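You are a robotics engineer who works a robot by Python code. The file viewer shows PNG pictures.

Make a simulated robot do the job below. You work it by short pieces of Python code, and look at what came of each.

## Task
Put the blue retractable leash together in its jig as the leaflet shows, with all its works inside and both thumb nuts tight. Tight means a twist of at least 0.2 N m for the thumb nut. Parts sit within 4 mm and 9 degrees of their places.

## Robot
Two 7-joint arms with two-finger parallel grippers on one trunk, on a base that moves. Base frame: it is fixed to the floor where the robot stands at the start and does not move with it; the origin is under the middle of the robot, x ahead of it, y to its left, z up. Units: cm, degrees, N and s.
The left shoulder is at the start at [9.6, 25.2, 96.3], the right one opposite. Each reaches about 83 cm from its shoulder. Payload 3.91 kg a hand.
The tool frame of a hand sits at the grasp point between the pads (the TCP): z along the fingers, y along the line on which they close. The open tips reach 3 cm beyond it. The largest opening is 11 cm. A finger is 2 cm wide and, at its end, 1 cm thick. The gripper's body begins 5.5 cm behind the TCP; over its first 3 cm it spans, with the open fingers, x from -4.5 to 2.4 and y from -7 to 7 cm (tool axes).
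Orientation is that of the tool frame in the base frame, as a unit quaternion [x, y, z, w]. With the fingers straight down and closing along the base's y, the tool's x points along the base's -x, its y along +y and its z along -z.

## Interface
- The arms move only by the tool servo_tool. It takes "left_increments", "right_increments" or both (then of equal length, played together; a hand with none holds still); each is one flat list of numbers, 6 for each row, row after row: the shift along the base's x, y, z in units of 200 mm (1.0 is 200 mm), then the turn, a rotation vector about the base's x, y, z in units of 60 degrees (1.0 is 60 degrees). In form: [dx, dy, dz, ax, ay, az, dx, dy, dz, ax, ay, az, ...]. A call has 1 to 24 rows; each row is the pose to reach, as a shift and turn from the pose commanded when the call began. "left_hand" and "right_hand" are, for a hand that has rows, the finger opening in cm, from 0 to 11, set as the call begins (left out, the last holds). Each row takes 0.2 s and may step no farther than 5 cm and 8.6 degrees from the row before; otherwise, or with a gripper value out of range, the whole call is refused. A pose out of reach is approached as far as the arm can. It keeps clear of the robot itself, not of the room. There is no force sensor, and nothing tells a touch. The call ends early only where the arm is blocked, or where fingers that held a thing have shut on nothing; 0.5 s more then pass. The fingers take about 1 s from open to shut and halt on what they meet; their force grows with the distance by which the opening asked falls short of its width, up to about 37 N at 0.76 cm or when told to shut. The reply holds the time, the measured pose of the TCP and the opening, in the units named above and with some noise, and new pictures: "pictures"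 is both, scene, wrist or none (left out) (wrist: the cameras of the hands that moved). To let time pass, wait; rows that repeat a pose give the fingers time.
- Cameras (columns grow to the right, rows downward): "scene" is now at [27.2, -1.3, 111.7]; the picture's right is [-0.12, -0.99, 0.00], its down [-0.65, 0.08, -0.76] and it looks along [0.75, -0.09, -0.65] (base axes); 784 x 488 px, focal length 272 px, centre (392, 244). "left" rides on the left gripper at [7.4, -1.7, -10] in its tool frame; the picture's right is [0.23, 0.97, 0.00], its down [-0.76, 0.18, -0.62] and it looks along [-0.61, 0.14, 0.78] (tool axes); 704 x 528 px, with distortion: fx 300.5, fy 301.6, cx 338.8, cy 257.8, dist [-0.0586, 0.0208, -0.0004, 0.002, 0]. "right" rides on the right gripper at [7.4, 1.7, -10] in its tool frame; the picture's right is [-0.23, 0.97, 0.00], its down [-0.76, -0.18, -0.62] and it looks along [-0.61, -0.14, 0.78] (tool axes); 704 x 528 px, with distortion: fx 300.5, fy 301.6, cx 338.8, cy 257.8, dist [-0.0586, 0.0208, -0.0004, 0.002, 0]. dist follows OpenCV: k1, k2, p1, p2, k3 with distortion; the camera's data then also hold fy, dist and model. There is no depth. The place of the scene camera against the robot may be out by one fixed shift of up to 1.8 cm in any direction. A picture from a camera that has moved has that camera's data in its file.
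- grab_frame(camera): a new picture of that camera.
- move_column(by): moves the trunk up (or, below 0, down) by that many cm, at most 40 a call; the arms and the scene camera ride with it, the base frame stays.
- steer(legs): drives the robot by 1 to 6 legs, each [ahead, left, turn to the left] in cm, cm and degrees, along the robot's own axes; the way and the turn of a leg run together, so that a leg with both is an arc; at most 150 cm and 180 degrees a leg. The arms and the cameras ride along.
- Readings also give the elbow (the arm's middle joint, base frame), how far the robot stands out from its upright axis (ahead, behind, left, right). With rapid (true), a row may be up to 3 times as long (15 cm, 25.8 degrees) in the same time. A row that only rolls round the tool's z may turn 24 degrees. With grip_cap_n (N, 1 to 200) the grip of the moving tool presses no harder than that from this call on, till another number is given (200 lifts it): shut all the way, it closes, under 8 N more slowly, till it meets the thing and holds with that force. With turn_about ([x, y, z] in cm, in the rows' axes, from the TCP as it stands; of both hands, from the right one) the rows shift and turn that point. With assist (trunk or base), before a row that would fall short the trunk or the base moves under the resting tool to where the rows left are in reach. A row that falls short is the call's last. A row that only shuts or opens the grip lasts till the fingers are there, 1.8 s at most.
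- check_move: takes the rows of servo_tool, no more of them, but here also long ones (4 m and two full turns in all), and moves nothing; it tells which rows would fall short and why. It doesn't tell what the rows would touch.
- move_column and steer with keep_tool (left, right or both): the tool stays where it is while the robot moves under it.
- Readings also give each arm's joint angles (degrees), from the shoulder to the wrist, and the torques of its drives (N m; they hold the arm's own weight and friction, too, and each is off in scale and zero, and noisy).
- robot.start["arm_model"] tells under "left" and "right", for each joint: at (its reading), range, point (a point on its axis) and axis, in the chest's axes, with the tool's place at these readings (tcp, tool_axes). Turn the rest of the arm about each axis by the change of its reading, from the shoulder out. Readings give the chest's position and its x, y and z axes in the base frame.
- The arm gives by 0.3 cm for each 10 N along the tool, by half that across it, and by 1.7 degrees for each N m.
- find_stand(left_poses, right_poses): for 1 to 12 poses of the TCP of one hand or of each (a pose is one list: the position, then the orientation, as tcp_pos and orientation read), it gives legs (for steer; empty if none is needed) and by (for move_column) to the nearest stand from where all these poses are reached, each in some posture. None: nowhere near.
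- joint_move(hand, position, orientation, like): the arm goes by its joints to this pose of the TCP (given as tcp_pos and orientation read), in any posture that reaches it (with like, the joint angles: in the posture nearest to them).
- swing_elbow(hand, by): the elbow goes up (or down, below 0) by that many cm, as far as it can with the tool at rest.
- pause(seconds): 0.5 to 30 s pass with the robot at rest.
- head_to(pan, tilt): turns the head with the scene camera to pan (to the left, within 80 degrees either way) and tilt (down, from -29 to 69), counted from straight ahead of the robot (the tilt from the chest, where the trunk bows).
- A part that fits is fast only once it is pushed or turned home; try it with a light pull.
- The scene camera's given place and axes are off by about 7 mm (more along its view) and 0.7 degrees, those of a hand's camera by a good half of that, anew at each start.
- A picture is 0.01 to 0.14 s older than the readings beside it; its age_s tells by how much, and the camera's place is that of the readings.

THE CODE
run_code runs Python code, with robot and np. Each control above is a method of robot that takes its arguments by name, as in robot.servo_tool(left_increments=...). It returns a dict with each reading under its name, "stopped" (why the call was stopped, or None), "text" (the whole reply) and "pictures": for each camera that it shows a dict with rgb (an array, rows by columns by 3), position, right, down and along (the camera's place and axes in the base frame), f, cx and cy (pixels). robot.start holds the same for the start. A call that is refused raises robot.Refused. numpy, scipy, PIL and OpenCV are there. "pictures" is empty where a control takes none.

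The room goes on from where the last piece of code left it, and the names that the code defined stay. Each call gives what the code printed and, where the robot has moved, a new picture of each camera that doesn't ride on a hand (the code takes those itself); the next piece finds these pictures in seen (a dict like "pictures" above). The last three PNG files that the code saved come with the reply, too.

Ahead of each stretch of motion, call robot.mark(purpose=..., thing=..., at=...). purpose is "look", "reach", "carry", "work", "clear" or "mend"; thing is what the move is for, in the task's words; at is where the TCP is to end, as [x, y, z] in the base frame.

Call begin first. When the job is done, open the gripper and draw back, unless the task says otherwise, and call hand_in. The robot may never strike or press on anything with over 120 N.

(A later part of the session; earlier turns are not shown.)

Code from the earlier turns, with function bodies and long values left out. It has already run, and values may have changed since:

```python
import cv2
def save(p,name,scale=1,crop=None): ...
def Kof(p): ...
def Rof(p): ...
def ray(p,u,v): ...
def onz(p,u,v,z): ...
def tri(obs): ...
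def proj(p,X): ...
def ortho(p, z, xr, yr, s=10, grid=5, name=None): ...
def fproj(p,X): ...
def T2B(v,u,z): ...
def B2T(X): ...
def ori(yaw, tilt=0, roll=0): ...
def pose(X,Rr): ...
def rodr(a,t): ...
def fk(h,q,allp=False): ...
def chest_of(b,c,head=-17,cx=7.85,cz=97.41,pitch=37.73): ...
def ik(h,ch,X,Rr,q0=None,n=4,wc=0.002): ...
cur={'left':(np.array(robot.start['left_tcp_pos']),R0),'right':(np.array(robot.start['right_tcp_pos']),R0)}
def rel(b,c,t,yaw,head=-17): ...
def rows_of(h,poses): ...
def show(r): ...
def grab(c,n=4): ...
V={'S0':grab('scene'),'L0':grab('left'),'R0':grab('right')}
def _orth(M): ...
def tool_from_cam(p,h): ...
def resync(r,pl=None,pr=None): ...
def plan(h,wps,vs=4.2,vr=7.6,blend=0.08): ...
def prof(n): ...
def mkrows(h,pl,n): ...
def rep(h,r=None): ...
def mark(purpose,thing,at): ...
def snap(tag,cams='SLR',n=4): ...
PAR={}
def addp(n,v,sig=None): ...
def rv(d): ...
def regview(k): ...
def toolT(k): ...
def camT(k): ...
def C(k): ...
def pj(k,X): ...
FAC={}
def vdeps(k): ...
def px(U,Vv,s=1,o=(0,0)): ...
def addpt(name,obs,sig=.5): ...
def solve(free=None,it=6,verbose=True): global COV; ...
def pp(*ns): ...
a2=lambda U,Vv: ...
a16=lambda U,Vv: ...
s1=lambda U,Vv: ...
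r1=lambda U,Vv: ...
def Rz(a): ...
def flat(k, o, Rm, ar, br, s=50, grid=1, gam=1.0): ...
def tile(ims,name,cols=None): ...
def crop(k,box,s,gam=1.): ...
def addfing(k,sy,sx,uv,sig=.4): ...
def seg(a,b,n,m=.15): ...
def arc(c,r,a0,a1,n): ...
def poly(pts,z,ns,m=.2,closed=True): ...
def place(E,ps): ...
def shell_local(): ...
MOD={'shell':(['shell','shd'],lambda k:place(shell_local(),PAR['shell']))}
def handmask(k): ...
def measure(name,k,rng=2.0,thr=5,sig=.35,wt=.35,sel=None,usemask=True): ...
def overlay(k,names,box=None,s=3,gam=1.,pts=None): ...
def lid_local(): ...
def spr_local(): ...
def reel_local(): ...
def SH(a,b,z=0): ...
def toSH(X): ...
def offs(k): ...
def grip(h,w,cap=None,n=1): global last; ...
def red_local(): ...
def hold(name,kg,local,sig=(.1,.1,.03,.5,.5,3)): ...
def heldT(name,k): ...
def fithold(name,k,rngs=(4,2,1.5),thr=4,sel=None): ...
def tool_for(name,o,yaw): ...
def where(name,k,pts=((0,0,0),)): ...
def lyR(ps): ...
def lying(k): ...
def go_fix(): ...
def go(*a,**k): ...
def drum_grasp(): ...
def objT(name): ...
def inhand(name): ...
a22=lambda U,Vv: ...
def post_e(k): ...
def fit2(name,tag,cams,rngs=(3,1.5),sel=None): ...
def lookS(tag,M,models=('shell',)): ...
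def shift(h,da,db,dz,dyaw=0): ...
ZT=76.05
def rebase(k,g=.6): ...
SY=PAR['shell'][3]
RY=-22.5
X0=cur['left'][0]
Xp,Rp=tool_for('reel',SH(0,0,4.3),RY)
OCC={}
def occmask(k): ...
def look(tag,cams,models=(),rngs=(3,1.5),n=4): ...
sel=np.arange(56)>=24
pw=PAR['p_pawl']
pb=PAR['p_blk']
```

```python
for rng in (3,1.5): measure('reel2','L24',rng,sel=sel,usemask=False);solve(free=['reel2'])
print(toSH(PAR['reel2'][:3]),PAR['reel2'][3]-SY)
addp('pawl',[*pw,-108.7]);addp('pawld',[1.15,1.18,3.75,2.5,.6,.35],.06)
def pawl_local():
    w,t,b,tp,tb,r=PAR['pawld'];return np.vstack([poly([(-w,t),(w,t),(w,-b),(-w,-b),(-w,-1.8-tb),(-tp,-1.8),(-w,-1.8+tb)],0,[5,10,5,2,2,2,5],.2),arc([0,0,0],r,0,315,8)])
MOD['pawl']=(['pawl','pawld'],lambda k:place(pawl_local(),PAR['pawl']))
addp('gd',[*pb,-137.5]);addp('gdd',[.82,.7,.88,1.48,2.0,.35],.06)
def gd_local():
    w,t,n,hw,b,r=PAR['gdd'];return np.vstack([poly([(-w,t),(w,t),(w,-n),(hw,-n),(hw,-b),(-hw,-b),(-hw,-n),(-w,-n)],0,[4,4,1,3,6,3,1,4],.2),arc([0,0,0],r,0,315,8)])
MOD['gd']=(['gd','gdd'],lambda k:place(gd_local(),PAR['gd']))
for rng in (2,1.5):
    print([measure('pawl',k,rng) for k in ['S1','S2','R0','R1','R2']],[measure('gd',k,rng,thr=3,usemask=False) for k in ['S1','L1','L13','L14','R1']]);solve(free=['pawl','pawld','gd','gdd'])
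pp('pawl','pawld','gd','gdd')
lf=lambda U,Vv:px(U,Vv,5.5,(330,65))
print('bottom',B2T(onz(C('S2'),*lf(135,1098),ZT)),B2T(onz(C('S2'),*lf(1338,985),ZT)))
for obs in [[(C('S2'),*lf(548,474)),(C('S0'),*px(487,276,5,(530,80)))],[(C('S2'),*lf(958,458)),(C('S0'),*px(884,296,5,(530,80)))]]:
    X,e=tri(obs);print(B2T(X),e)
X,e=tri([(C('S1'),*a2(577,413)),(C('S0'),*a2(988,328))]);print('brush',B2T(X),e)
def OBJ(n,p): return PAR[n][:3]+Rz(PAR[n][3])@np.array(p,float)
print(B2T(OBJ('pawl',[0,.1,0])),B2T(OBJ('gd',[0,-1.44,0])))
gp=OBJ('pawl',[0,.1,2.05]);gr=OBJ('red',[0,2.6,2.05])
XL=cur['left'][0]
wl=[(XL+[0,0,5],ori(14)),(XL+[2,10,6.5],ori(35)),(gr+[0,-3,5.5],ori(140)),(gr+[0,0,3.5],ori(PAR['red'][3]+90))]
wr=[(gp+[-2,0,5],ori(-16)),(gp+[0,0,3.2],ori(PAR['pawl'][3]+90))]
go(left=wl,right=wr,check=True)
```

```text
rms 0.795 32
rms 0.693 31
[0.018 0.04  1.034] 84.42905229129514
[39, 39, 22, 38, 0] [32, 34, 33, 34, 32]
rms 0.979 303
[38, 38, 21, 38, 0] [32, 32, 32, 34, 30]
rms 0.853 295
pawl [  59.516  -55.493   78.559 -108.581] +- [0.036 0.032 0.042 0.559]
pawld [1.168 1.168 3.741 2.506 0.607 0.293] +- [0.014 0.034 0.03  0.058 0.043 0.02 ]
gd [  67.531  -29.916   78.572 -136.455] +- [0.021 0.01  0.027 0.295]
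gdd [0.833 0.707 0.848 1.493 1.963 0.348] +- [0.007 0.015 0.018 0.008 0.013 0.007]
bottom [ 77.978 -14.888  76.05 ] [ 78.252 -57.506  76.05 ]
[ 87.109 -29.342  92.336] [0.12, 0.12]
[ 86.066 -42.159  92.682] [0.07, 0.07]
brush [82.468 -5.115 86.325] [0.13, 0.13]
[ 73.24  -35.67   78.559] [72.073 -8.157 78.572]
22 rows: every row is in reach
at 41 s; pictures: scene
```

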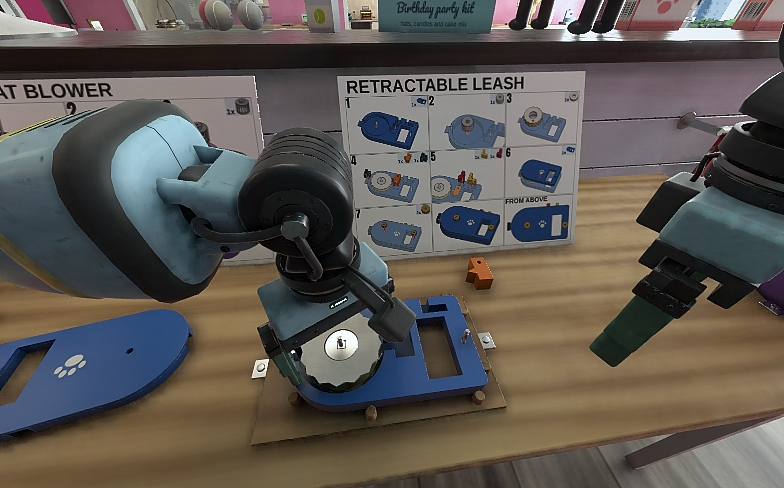

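```python
mark('reach','orange pawl',gp)
go(left=wl,right=wr,rh=4.2)
look('25','R',['shell']);look('25','L',['red','lid'])
for rng in (4,2,1.5):
    print(measure('pawl','R25',rng),measure('shell','R25',min(rng,2)));solve(free=['pawl','pawld','v_R25'])
solve();pp('pawl','pawld','m_right','m_left','shell')
print(offs('R25'),offs('L25'))
overlay('R25',['shell','pawl'],(0,0,704,400),2.2).save('a.png');overlay('L25',['red','lid'],(0,0,704,400),2.2).save('b.png')
```

```text
left cmd [61.56 19.97 84.13] err [ 0.03 -0.09  0.02] [-0.11  0.03 -0.04] w 10.83 q [140.4, 98.7, -88.6, 114.6, -85.9, 103.4, 2.3] tau [5.69, -3.4, 8.34, -0.23, -0.07, 0.04, -0.06]
right cmd [ 59.61 -55.52  83.81] err [-0.05 -0.11 -0.05] [ 0.13  0.09 -0.31] w 4.17 q [132.7, 37.5, -85.9, 92.5, -85.7, 96.9, -122.8] tau [19.53, -0.51, 5.51, -0.17, -0.02, 0.19, 0.14]
rms 2.107 1
rms 0.94 52
39 1
rms 0.928 175
39 1
rms 0.975 175
39 1
rms 0.972 175
rms 0.707 4920
pawl [  59.48   -55.441   78.587 -108.79 ] +- [0.035 0.035 0.051 0.314]
pawld [1.166 1.147 3.73  2.475 0.568 0.342] +- [0.009 0.021 0.019 0.048 0.026 0.012]
m_right [-0.237 -0.123  0.21   0.043 -0.2   -0.14 ] +- [0.028 0.022 0.036 0.06  0.084 0.052]
m_left [ 0.147  0.294  0.199  0.076 -0.191  0.354] +- [0.016 0.013 0.023 0.031 0.037 0.031]
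shell [  54.097  -30.313   78.589 -106.933] +- [0.016 0.015 0.027 0.033]
(array([-0.024, -0.108, -0.011]), array([ 0.102,  0.064, -0.353])) (array([-0.061, -0.095,  0.03 ]), array([ 0.038,  0.018, -0.02 ]))
at 45 s; pictures: scene, a.png, b.png
```

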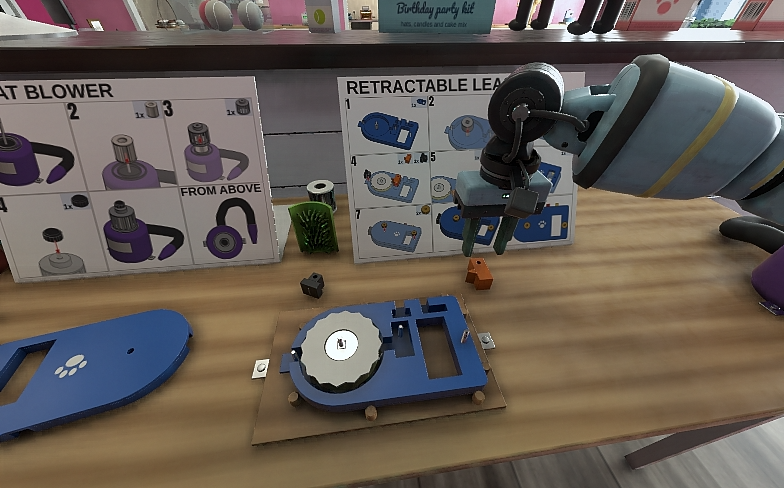

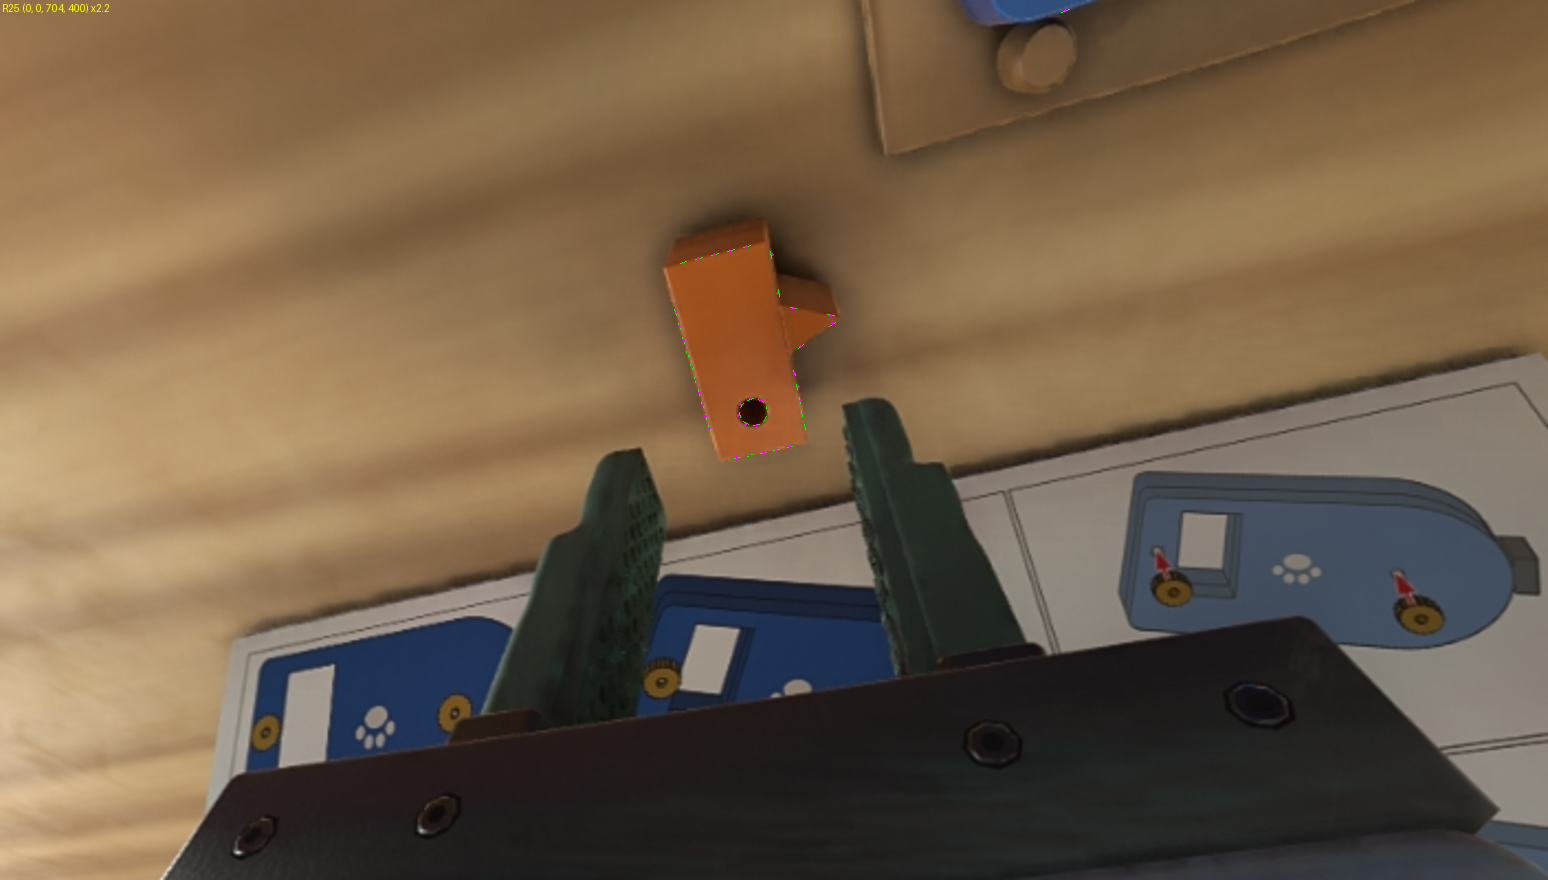

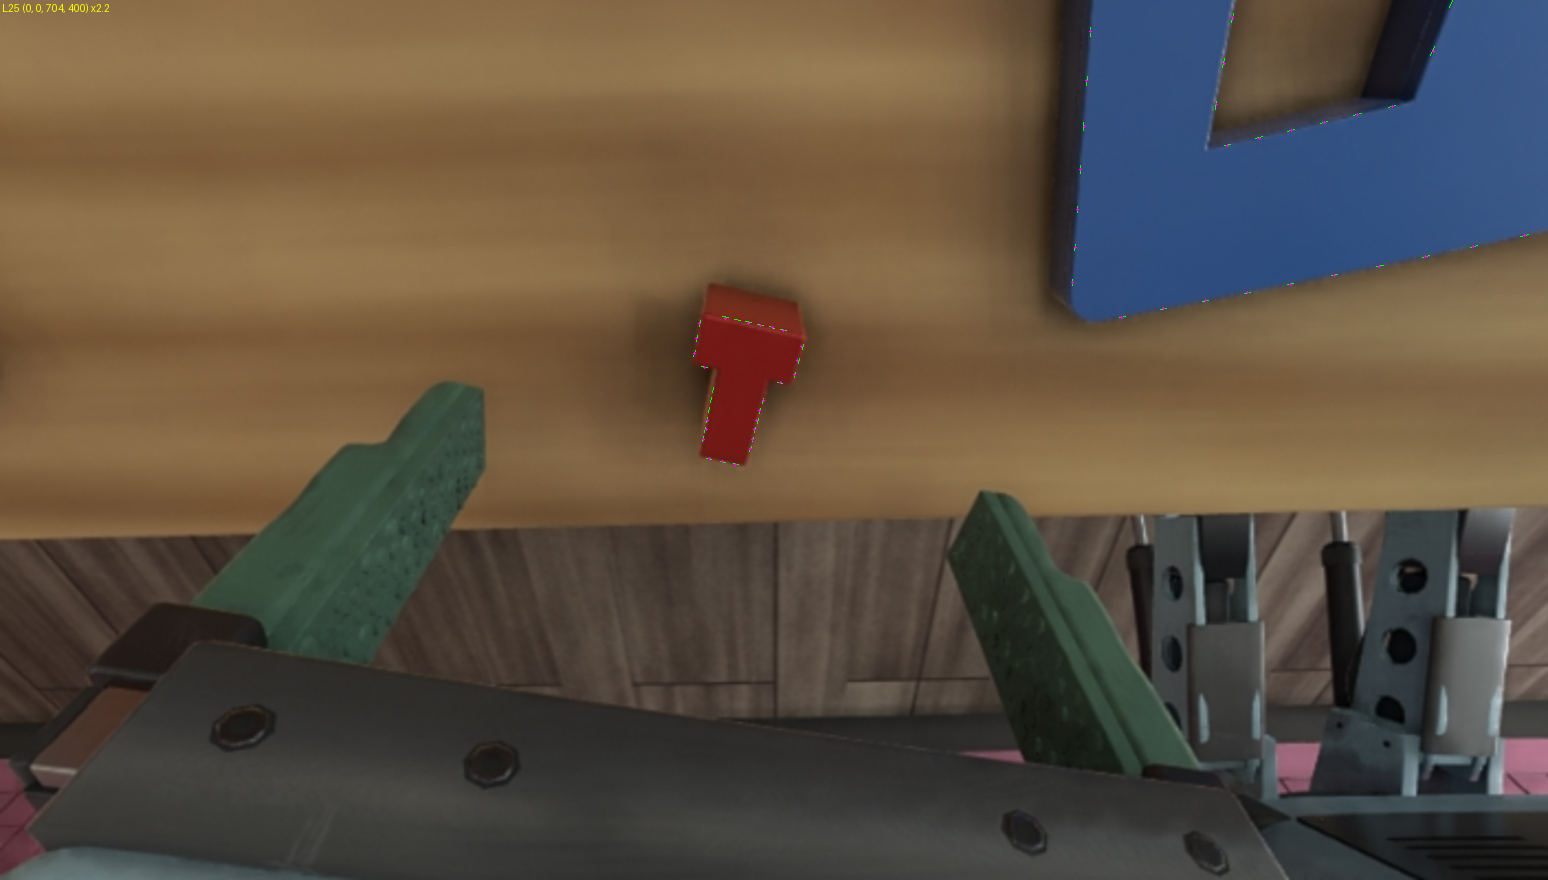

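```python
del FAC[('shell','R25')]
rebase('R25')
gp=OBJ('pawl',[0,.05,2.1])
go(right=[(gp,ori(PAR['pawl'][3]+90))],vs=1.8)
look('26','R')
for rng in (5,2,1.5): measure('pawl','R26',rng);solve(free=['pawl','pawld','v_R25','v_R26'],verbose=False)
print(offs('R26'));pp('pawl','pawld')
grip('right',0,n=2)
look('27','R')
hold('pawl','R26',pawl_local,(.15,.15,.05,.5,.5,3));fithold('pawl','R27');print(inhand('pawl')[0])
tile([overlay('R26',['pawl'],(260,90,440,290),4.3),overlay('R27',['h_pawl'],(260,90,440,290),4.3)],'a.png')
```

```text
right cmd [ 59.53 -55.46  80.69] err [0.06 0.09 0.07] [ 0.    0.   -0.32] w 4.17 q [129.7, 37.9, -86.9, 93.5, -88.2, 94.2, -122.4] tau [18.88, -1.06, 5.88, 0.09, 0.01, -0.07, 0.18]
(array([ 0.01 , -0.044,  0.063]), array([-0.003, -0.027, -0.31 ]))
pawl [  59.454  -55.397   78.627 -108.725] +- [0.028 0.026 0.035 0.228]
pawld [1.151 1.142 3.723 2.451 0.577 0.355] +- [0.007 0.015 0.015 0.04  0.02  0.008]
right cmd [ 59.53 -55.46  80.69] err [0.05 0.1  0.06] [-0.17 -0.32 -0.21] w 2.15 q [129.8, 38.0, -86.9, 93.9, -88.4, 94.1, -122.2] tau [18.68, -1.78, 5.79, -0.26, 0.0, 0.04, 0.18]
held pawl 37 rms 1.6 [-0.035 -0.081  0.046 -0.096  0.44   0.706] +- [0.016 0.009 0.03  0.466 0.382 0.273]
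[ 0.078 -0.009  2.17 ]
at 47 s; pictures: scene, a.png
```

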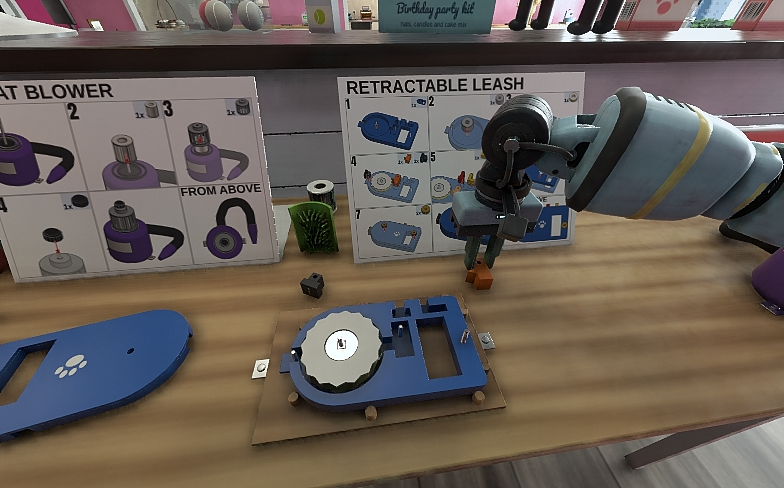

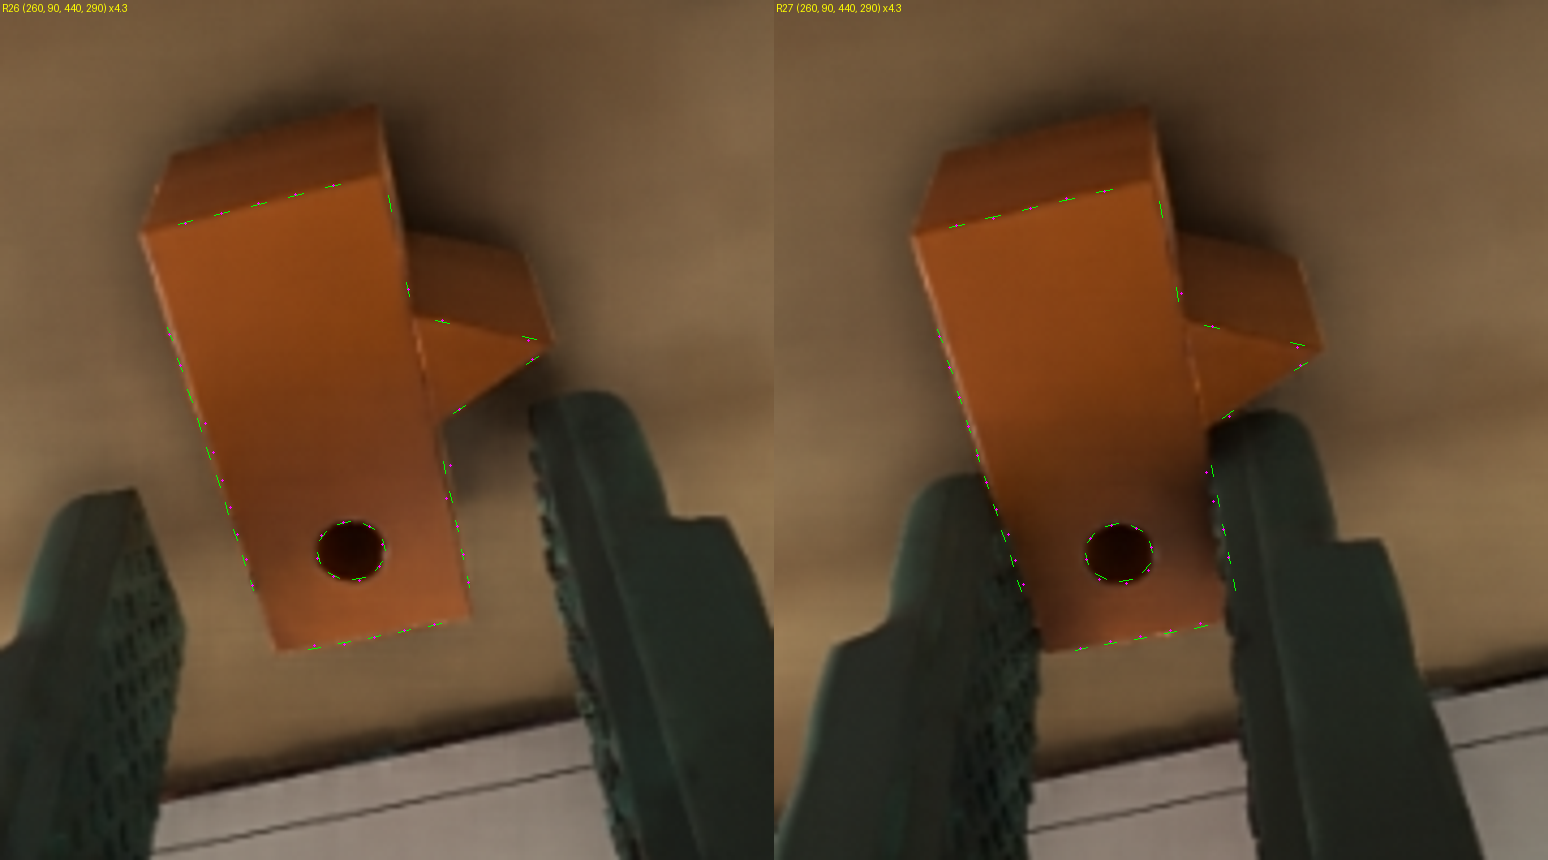

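```python
def freesel(name,k):
    E=MOD['h_'+name][1](k)[:,:3];X,Rm=toolT(k);l=(E-X)@Rm
    return ~((abs(l[:,0])<1.2)&(abs(abs(l[:,1])-V[k]['w']/2)<.3))
fithold('pawl','R27',sel=freesel('pawl','R27'))
rebase('R26');SY=PAR['shell'][3]
Xp,Rp=tool_for('pawl',SH(7.6,1.8,3.8),SY)
mark('carry','orange pawl',Xp-[0,0,2.8])
X0=cur['right'][0]
go(right=[(X0+[0,0,3.5],cur['right'][1]),(X0+[-1.5,4,5],Rp),(Xp+[0,0,1.2],Rp),(Xp,Rp)],vs=2.4)
OCC['h_pawl']=2.55
look('28','R',['shell']);fithold('pawl','R28',sel=freesel('pawl','R28'))
PP=[(0,0,0),(0,0,-2.55),(0,-3.75,-2.55)]
where('pawl','R28',PP);print(offs('R28'))
overlay('R28',['shell','h_pawl'],(0,0,704,400),2.2).save('a.png')
```

```text
held pawl 29 rms 1.15 [-0.028 -0.082  0.027  0.046  0.509  0.875] +- [0.017 0.011 0.032 0.47  0.391 0.3  ]
right cmd [ 53.67 -38.12  84.54] err [-0.01 -0.07  0.08] [-0.12 -0.25  0.22] w 2.15 q [134.0, 22.1, -84.3, 107.4, -82.9, 95.9, -95.0] tau [17.21, -1.05, 5.62, -1.22, -0.07, -0.09, 0.11]
rms 0.664 74
held pawl 29 rms 1.29 [-0.017 -0.08  -0.001 -0.025  0.224  0.931] +- [0.017 0.011 0.032 0.468 0.397 0.307]
pawl in shell frame [array([7.599, 1.863, 3.863]), array([7.6  , 1.89 , 1.314]), array([ 7.615, -1.86 ,  1.275])] yaw/pitch/roll [ 0.23 -0.02  0.6 ]
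(array([ 0.061, -0.015,  0.036]), array([-0.181, -0.27 ,  0.283]))
at 50 s; pictures: scene, a.png
```

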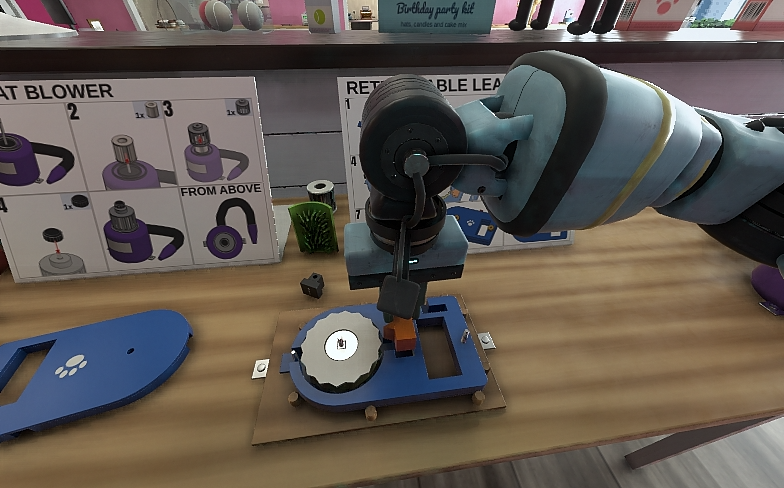

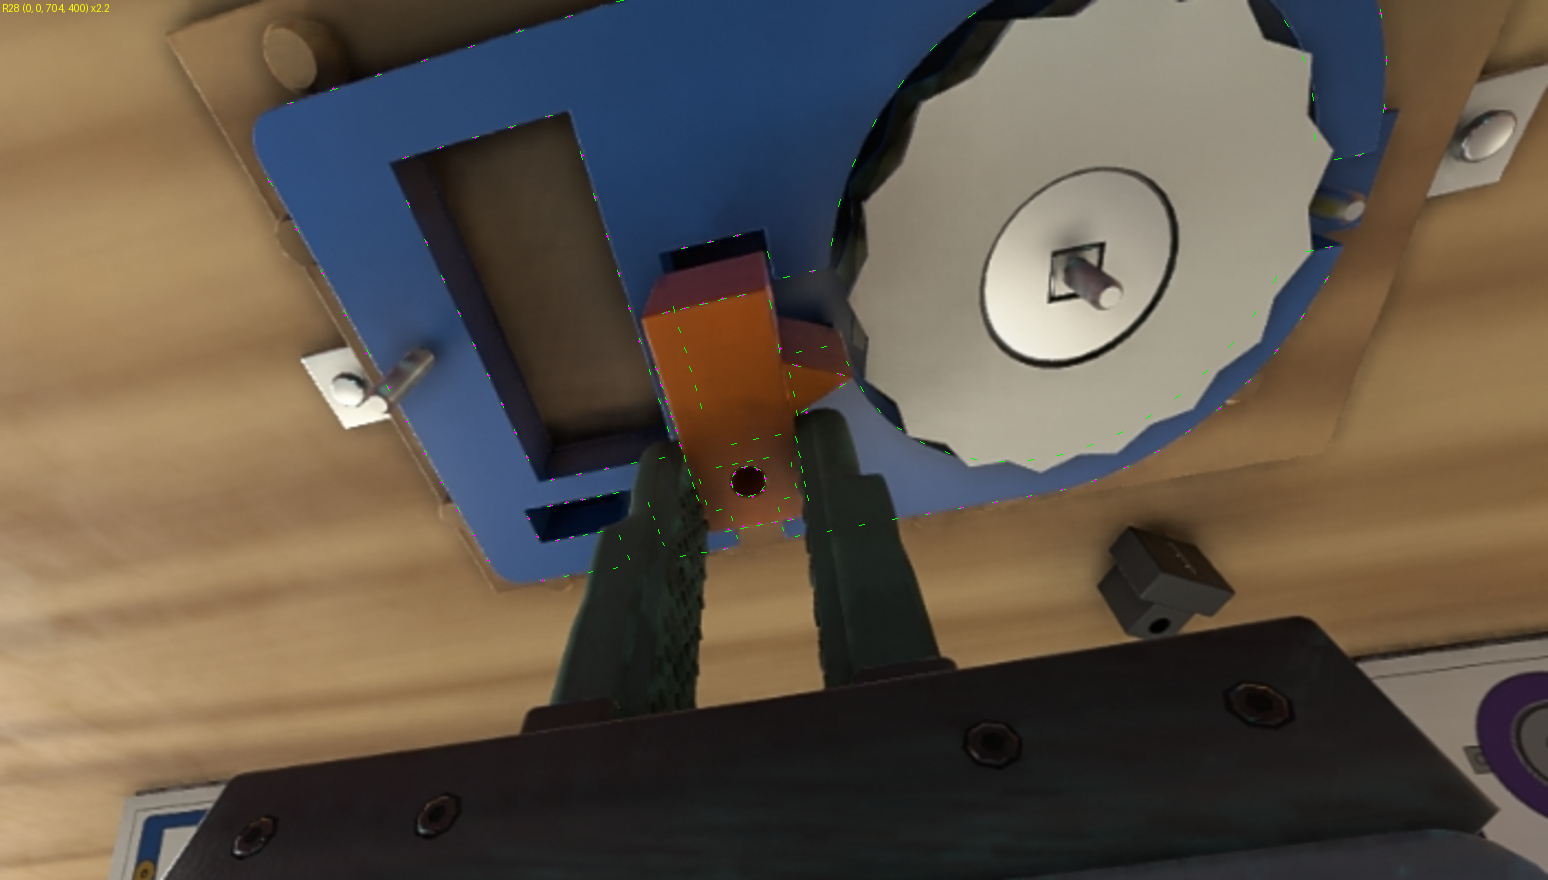

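```python
go(right=[shift('right',-.005,-.07,-.4,-.15),shift('right',-.005,-.07,-1.65,-.15)],vs=.45)
look('29','R',['shell']);fithold('pawl','R29',sel=freesel('pawl','R29'))
where('pawl','R29',PP);print(offs('R29'))
overlay('R29',['shell','h_pawl'],(150,30,550,310),3.8).save('a.png')
```

```text
right cmd [ 53.61 -38.09  82.89] err [0.01 0.08 0.18] [-0.12 -0.25  0.37] w 2.15 q [132.4, 22.3, -85.4, 108.1, -84.7, 94.7, -94.7] tau [17.26, -1.02, 5.69, -0.56, -0.06, -0.01, 0.17]
rms 0.757 70
held pawl 29 rms 0.84 [-0.02  -0.076  0.     0.023  0.095  0.81 ] +- [0.016 0.011 0.031 0.467 0.379 0.294]
pawl in shell frame [array([7.572, 1.8  , 2.212]), array([ 7.574,  1.833, -0.337]), array([ 7.596, -1.916, -0.386])] yaw/pitch/roll [ 0.33 -0.06  0.75]
(array([0.07 , 0.001, 0.036]), array([-0.179, -0.293,  0.416]))
at 51 s; pictures: scene, a.png
```

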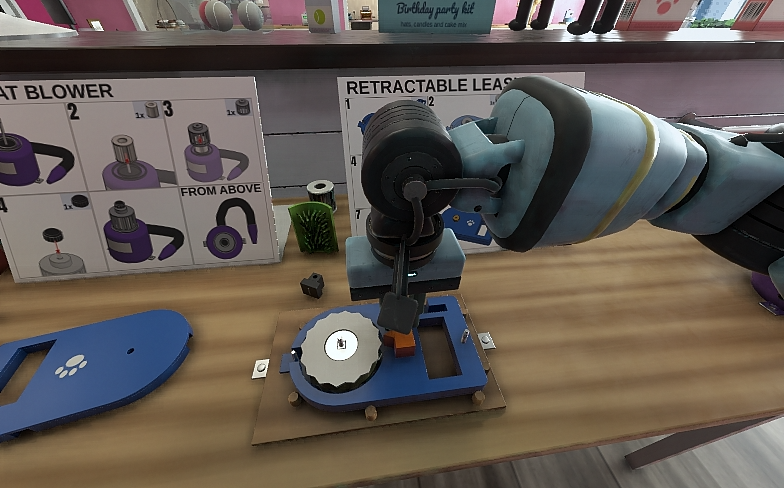

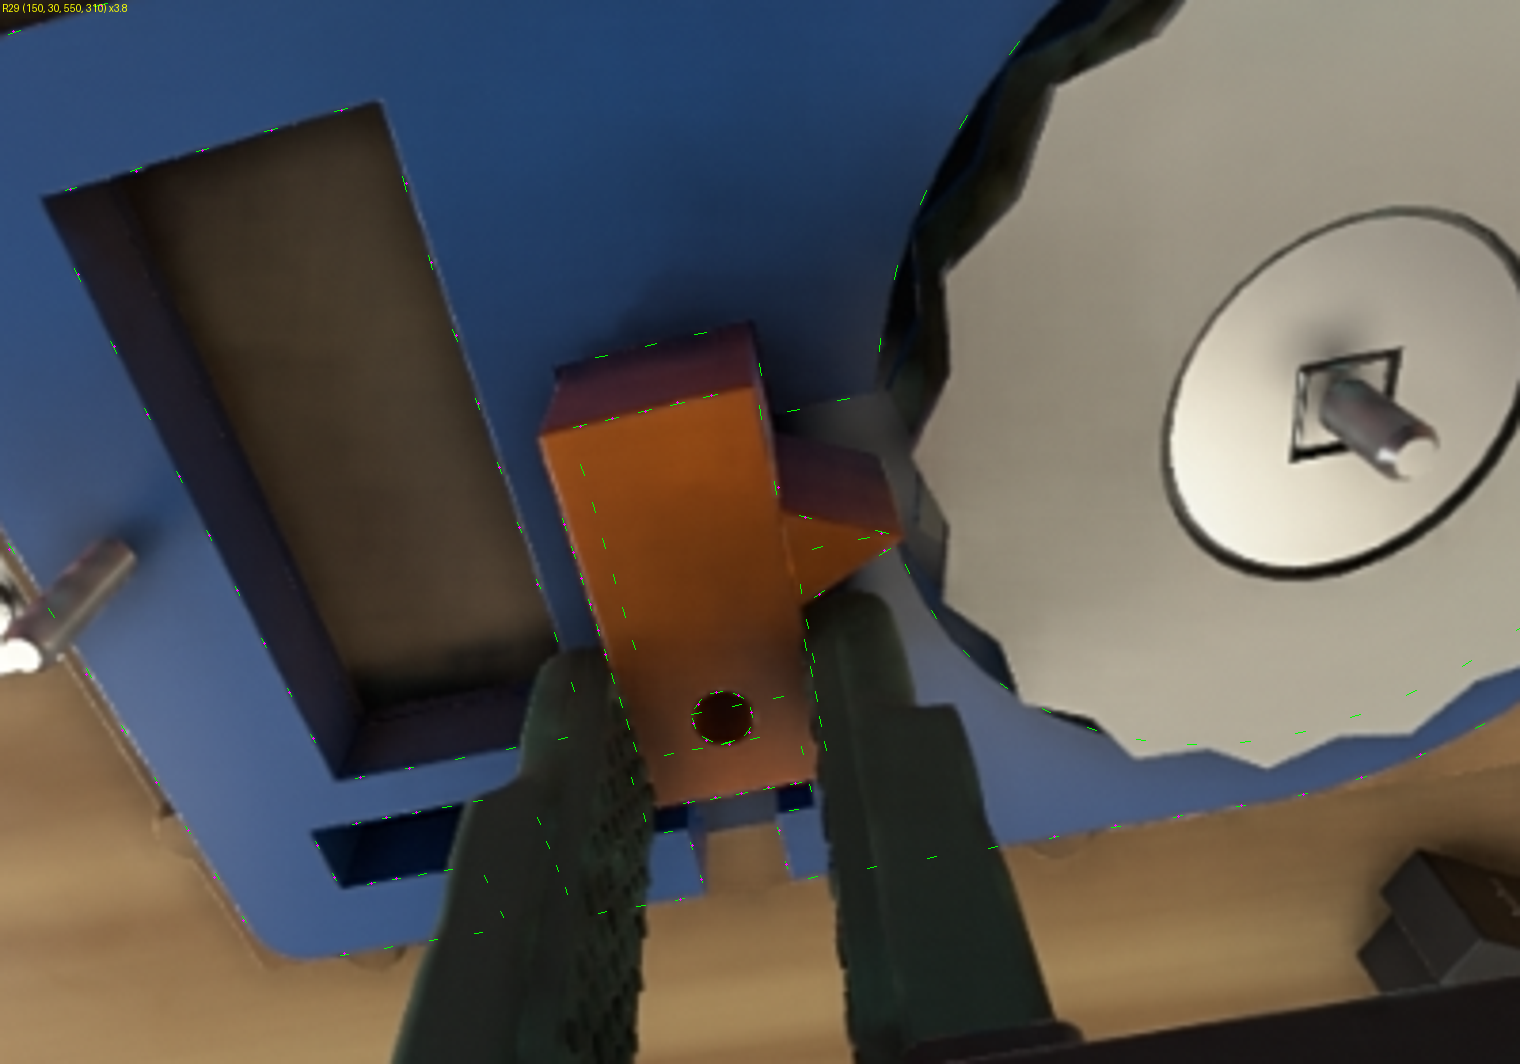

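```python
go(right=[shift('right',.01,-.015,-1.24)],vs=.7)
look('30','R',['shell']);fithold('pawl','R30',sel=freesel('pawl','R30'))
where('pawl','R30',PP);print(offs('R30'))
assert toSH(heldT('pawl','R30')[0])[2]<1.2
mark('clear','orange pawl',cur['right'][0]+[0,0,4])
grip('right',2.9)
look('31','R',['shell']);del OCC['h_pawl']
def seated(name,local,dn,k,o,yaw,sel=None):
    n=name+'2';addp(n,[*o,yaw],[.3,.3,.15,5]);MOD[n]=([n],lambda k:place(local(),PAR[n]))
    for rng in (3,1.5): measure(n,k,rng,sel=sel,usemask=False,thr=3);solve(free=[n],verbose=False)
    del FAC[(n,k)]
    print(name,'seated at',toSH(PAR[n][:3]),round(PAR[n][3]-SY,2));OCC[n]=1.0
seated('pawl',pawl_local,'pawld','R31',SH(7.6,1.8,.97),SY)
overlay('R31',['shell','pawl2'],(150,30,550,310),3.8).save('a.png')
gg=OBJ('gd',[0,-1.4,2.1]);X0=cur['right'][0];yg=PAR['gd'][3]+90
wr=[(X0+[0,0,4],cur['right'][1]),(gg+[-2,-1,5],ori(yg+4)),(gg+[0,0,3.2],ori(yg))]
go(right=wr,check=True)
```

```text
right cmd [ 53.59 -38.1   81.65] err [0.03 0.04 0.09] [ 0.01 -0.15  0.37] w 2.15 q [132.2, 22.4, -87.0, 108.6, -85.4, 93.1, -94.5] tau [17.85, -0.72, 5.78, -0.52, -0.18, 0.0, 0.12]
rms 0.7 54
held pawl 27 rms 0.66 [-0.014 -0.075 -0.016  0.036  0.081  0.875] +- [0.016 0.011 0.03  0.463 0.375 0.293]
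pawl in shell frame [array([7.564, 1.761, 1.005]), array([ 7.564,  1.788, -1.545]), array([ 7.586, -1.962, -1.584])] yaw/pitch/roll [ 0.32 -0.01  0.6 ]
(array([0.062, 0.018, 0.052]), array([-0.068, -0.159,  0.472]))
right cmd [ 53.59 -38.1   81.65] err [0.04 0.04 0.08] [ 0.01 -0.15  0.37] w 2.85 q [132.2, 22.4, -87.1, 108.5, -85.3, 93.0, -94.5] tau [17.23, -0.6, 5.69, -0.33, -0.08, 0.03, 0.16]
rms 0.89 53
pawl seated at [7.572 1.767 0.982] 0.07
8 rows: every row is in reach
at 53 s; pictures: scene, a.png
```

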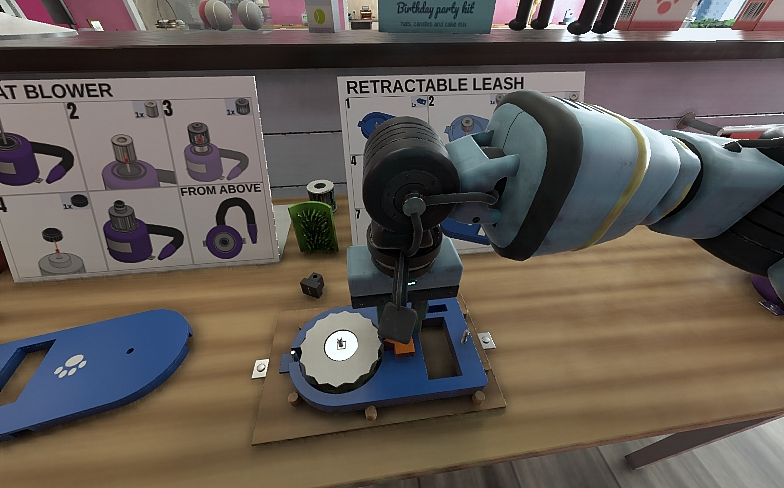

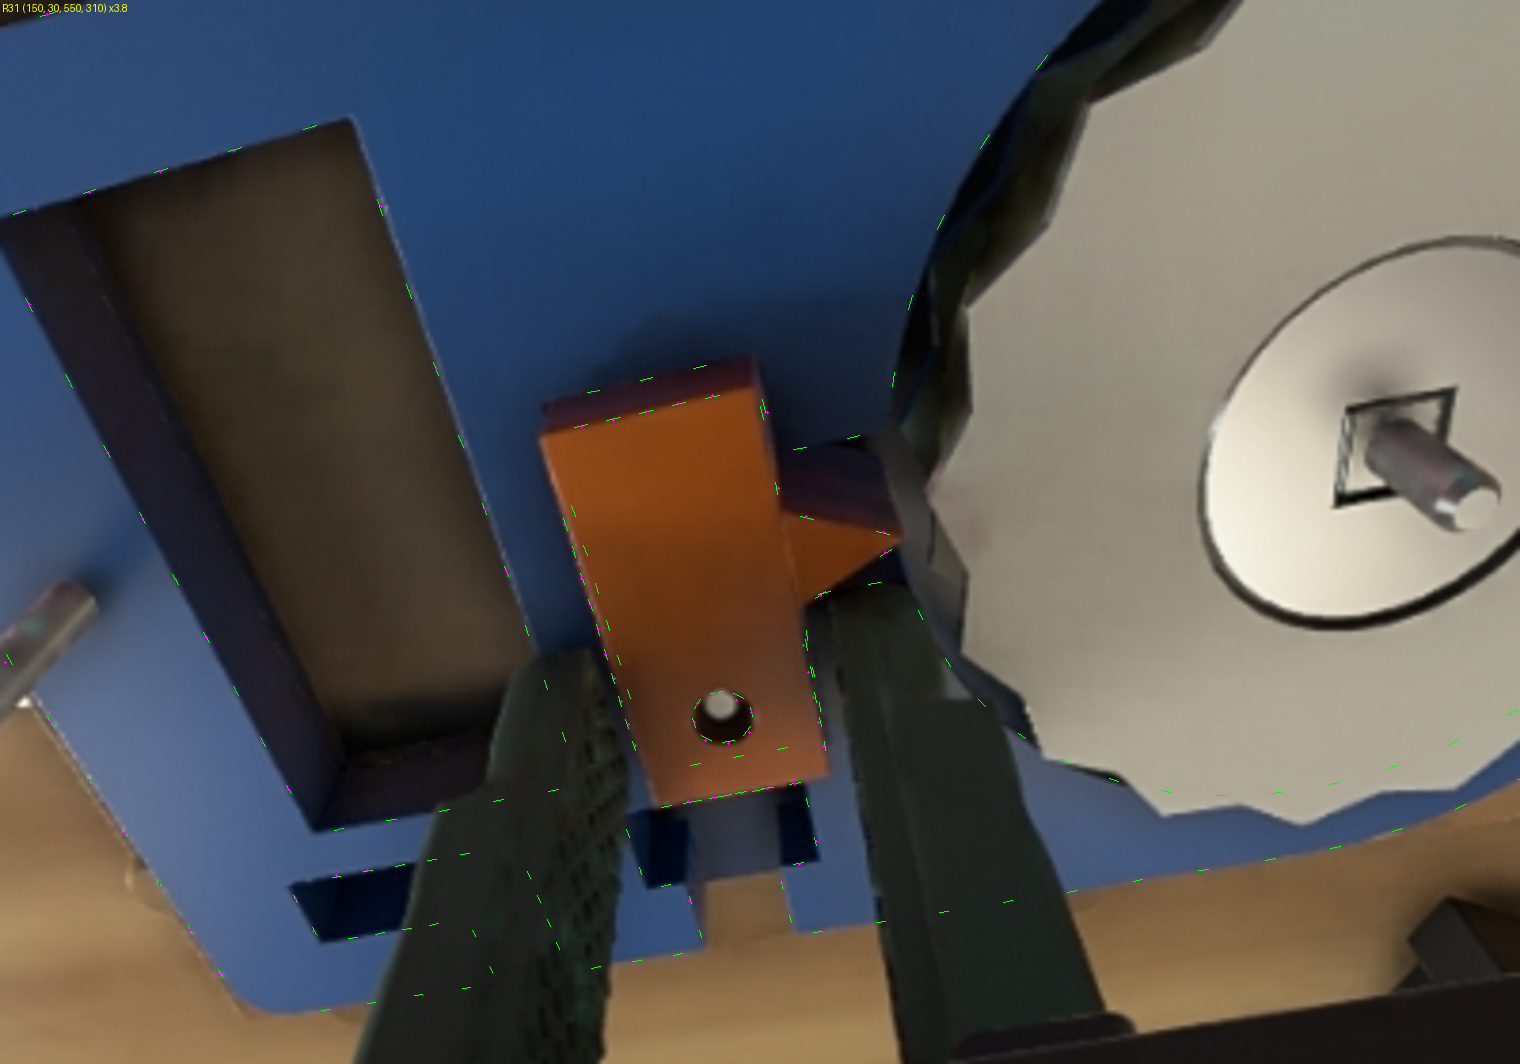

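```python
gg=OBJ('gd',[0,-1.65,1.6])
mark('reach','black tape guide',gg)
wr=[(X0+[0,0,4],cur['right'][1]),(gg+[-2,-1,5.5],ori(yg+4)),(gg+[0,0,3.7],ori(yg))]
go(right=wr,vs=3)
look('32','R',['gd','shell'],rngs=(5,2,1.5))
solve();pp('gd','gdd','m_right','shell');print(offs('R32'))
overlay('R32',['shell','gd'],(0,0,704,400),2.2,.7).save('a.png')
```

```text
right cmd [ 66.41 -28.71  83.86] err [0.   0.15 0.01] [-0.05 -0.11 -0.06] w 2.85 q [134.5, -4.8, -87.5, 63.8, -85.0, 94.7, -81.7] tau [19.7, 0.64, 5.46, -0.49, 0.02, 0.14, 0.19]
rms 1.157 104
rms 0.724 5311
gd [  67.563  -29.89    78.54  -136.551] +- [0.025 0.018 0.036 0.274]
gdd [0.836 0.711 0.855 1.496 1.964 0.351] +- [0.006 0.013 0.016 0.008 0.012 0.006]
m_right [-0.254 -0.163  0.251  0.017 -0.227 -0.257] +- [0.022 0.017 0.029 0.039 0.06  0.04 ]
shell [  54.099  -30.297   78.599 -106.935] +- [0.015 0.014 0.026 0.031]
(array([ 0.053,  0.068, -0.001]), array([-0.145, -0.078,  0.119]))
at 55 s; pictures: scene, a.png
```

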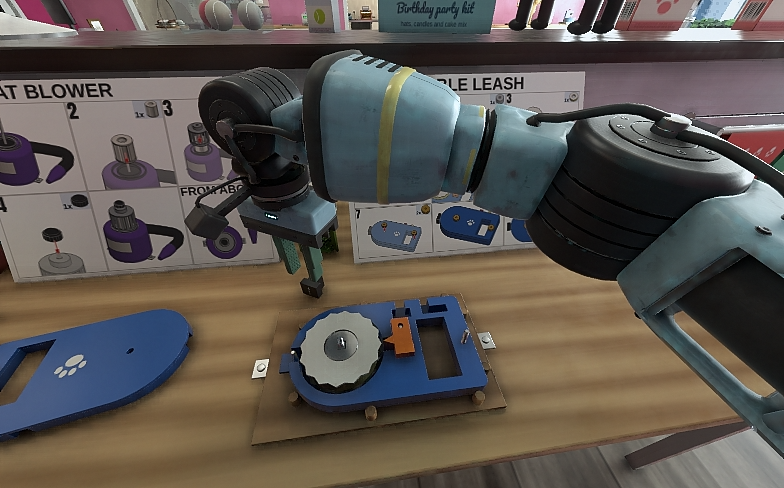

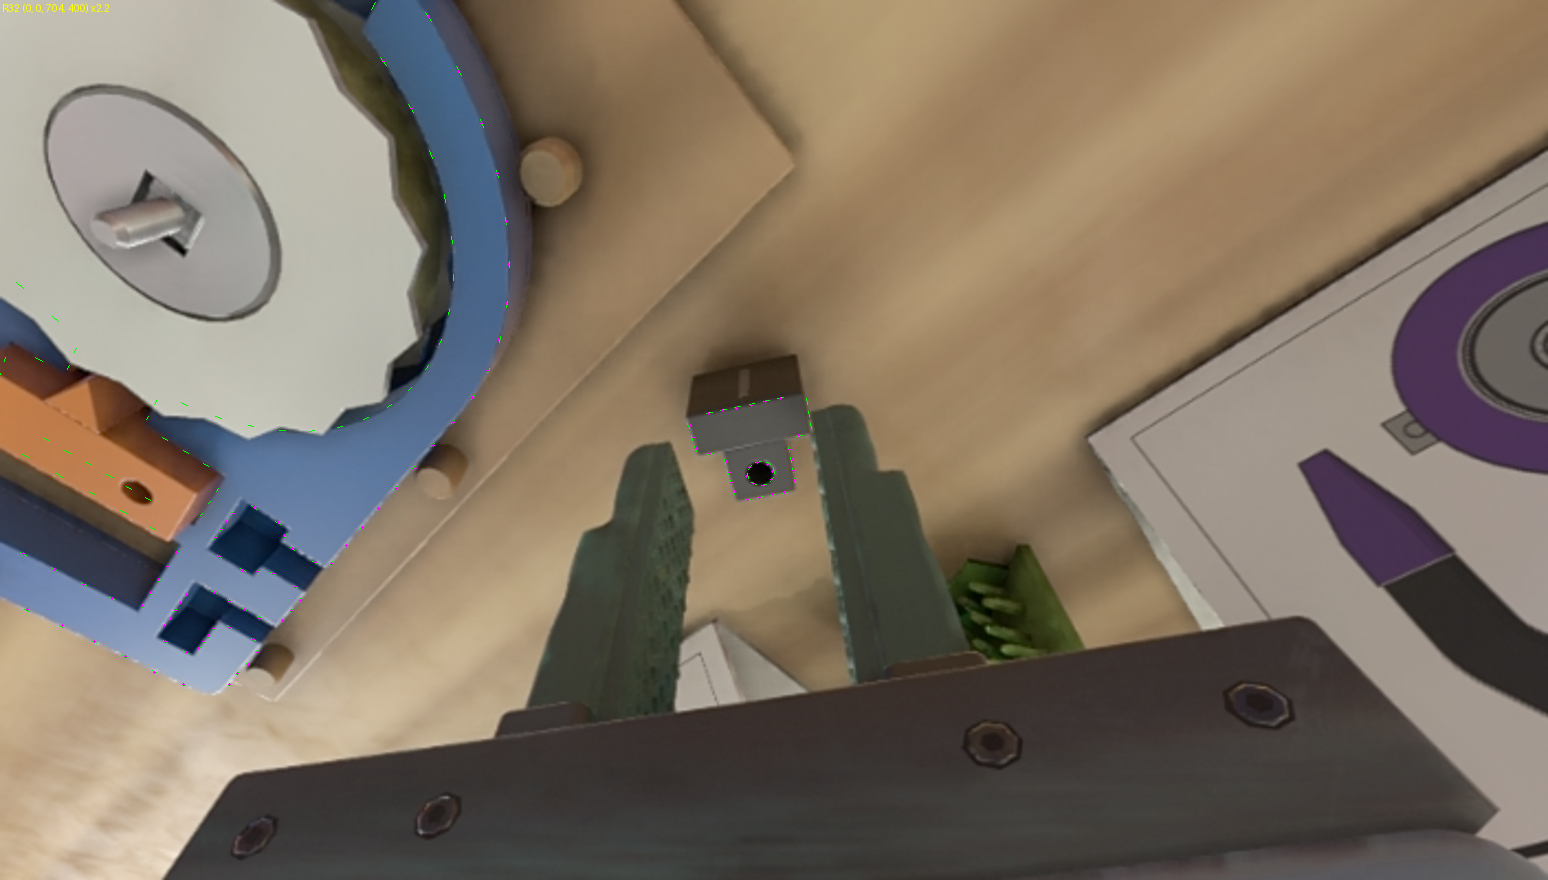

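```python
bb=[B2T(onz(C('R32'),*a22(*q),ZT)) for q in [(1025,545),(970,562)]];print(bb)
assert min(b[0] for b in bb)>79.5
rebase('R32')
gg=OBJ('gd',[0,-1.65,1.75])
go(right=[(gg,ori(PAR['gd'][3]+90))],vs=1.2,rh=4.6)
look('33','R',['gd','shell'],rngs=(5,2,1.5))
solve(free=['gd','gdd','v_R32','v_R33']);print(offs('R33'));pp('gd','gdd')
grip('right',0,n=2)
look('34','R')
hold('gd','R33',gd_local,(.15,.15,.03,.4,.4,3));fithold('gd','R34',sel=freesel('gd','R34'),thr=2.5);print(inhand('gd')[0])
tile([overlay('R33',['gd'],(250,130,430,290),4.3,.6),overlay('R34',['h_gd'],(250,130,430,290),4.3,.6)],'a.png')
```

```text
[array([82.457, -5.041, 76.05 ]), array([81.847, -6.79 , 76.05 ])]
right cmd [ 66.43 -28.69  80.29] err [-0.04 -0.06 -0.04] [-0.05 -0.11  0.03] w 4.55 q [131.3, -4.3, -89.5, 65.2, -87.1, 91.8, -81.1] tau [19.95, 0.48, 5.35, -0.27, -0.03, 0.1, 0.14]
rms 1.016 89
rms 0.887 353
(array([ 0.002, -0.006, -0.002]), array([-0.129, -0.105,  0.167]))
gd [  67.568  -29.893   78.536 -136.666] +- [0.014 0.008 0.019 0.246]
gdd [0.834 0.708 0.864 1.49  1.964 0.351] +- [0.006 0.012 0.015 0.007 0.011 0.006]
right cmd [ 66.43 -28.69  80.29] err [-0.04 -0.06 -0.05] [-0.05 -0.11  0.03] w 2.86 q [131.3, -4.3, -89.5, 65.2, -87.1, 91.8, -81.1] tau [20.13, -0.24, 5.08, 0.03, 0.06, 0.03, 0.15]
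held gd 26 rms 1.33 [-0.014  0.006  0.008  0.015  0.086  0.146] +- [0.021 0.009 0.027 0.394 0.331 0.774]
[-1.658  0.006  1.765]
at 58 s; pictures: scene, a.png
```

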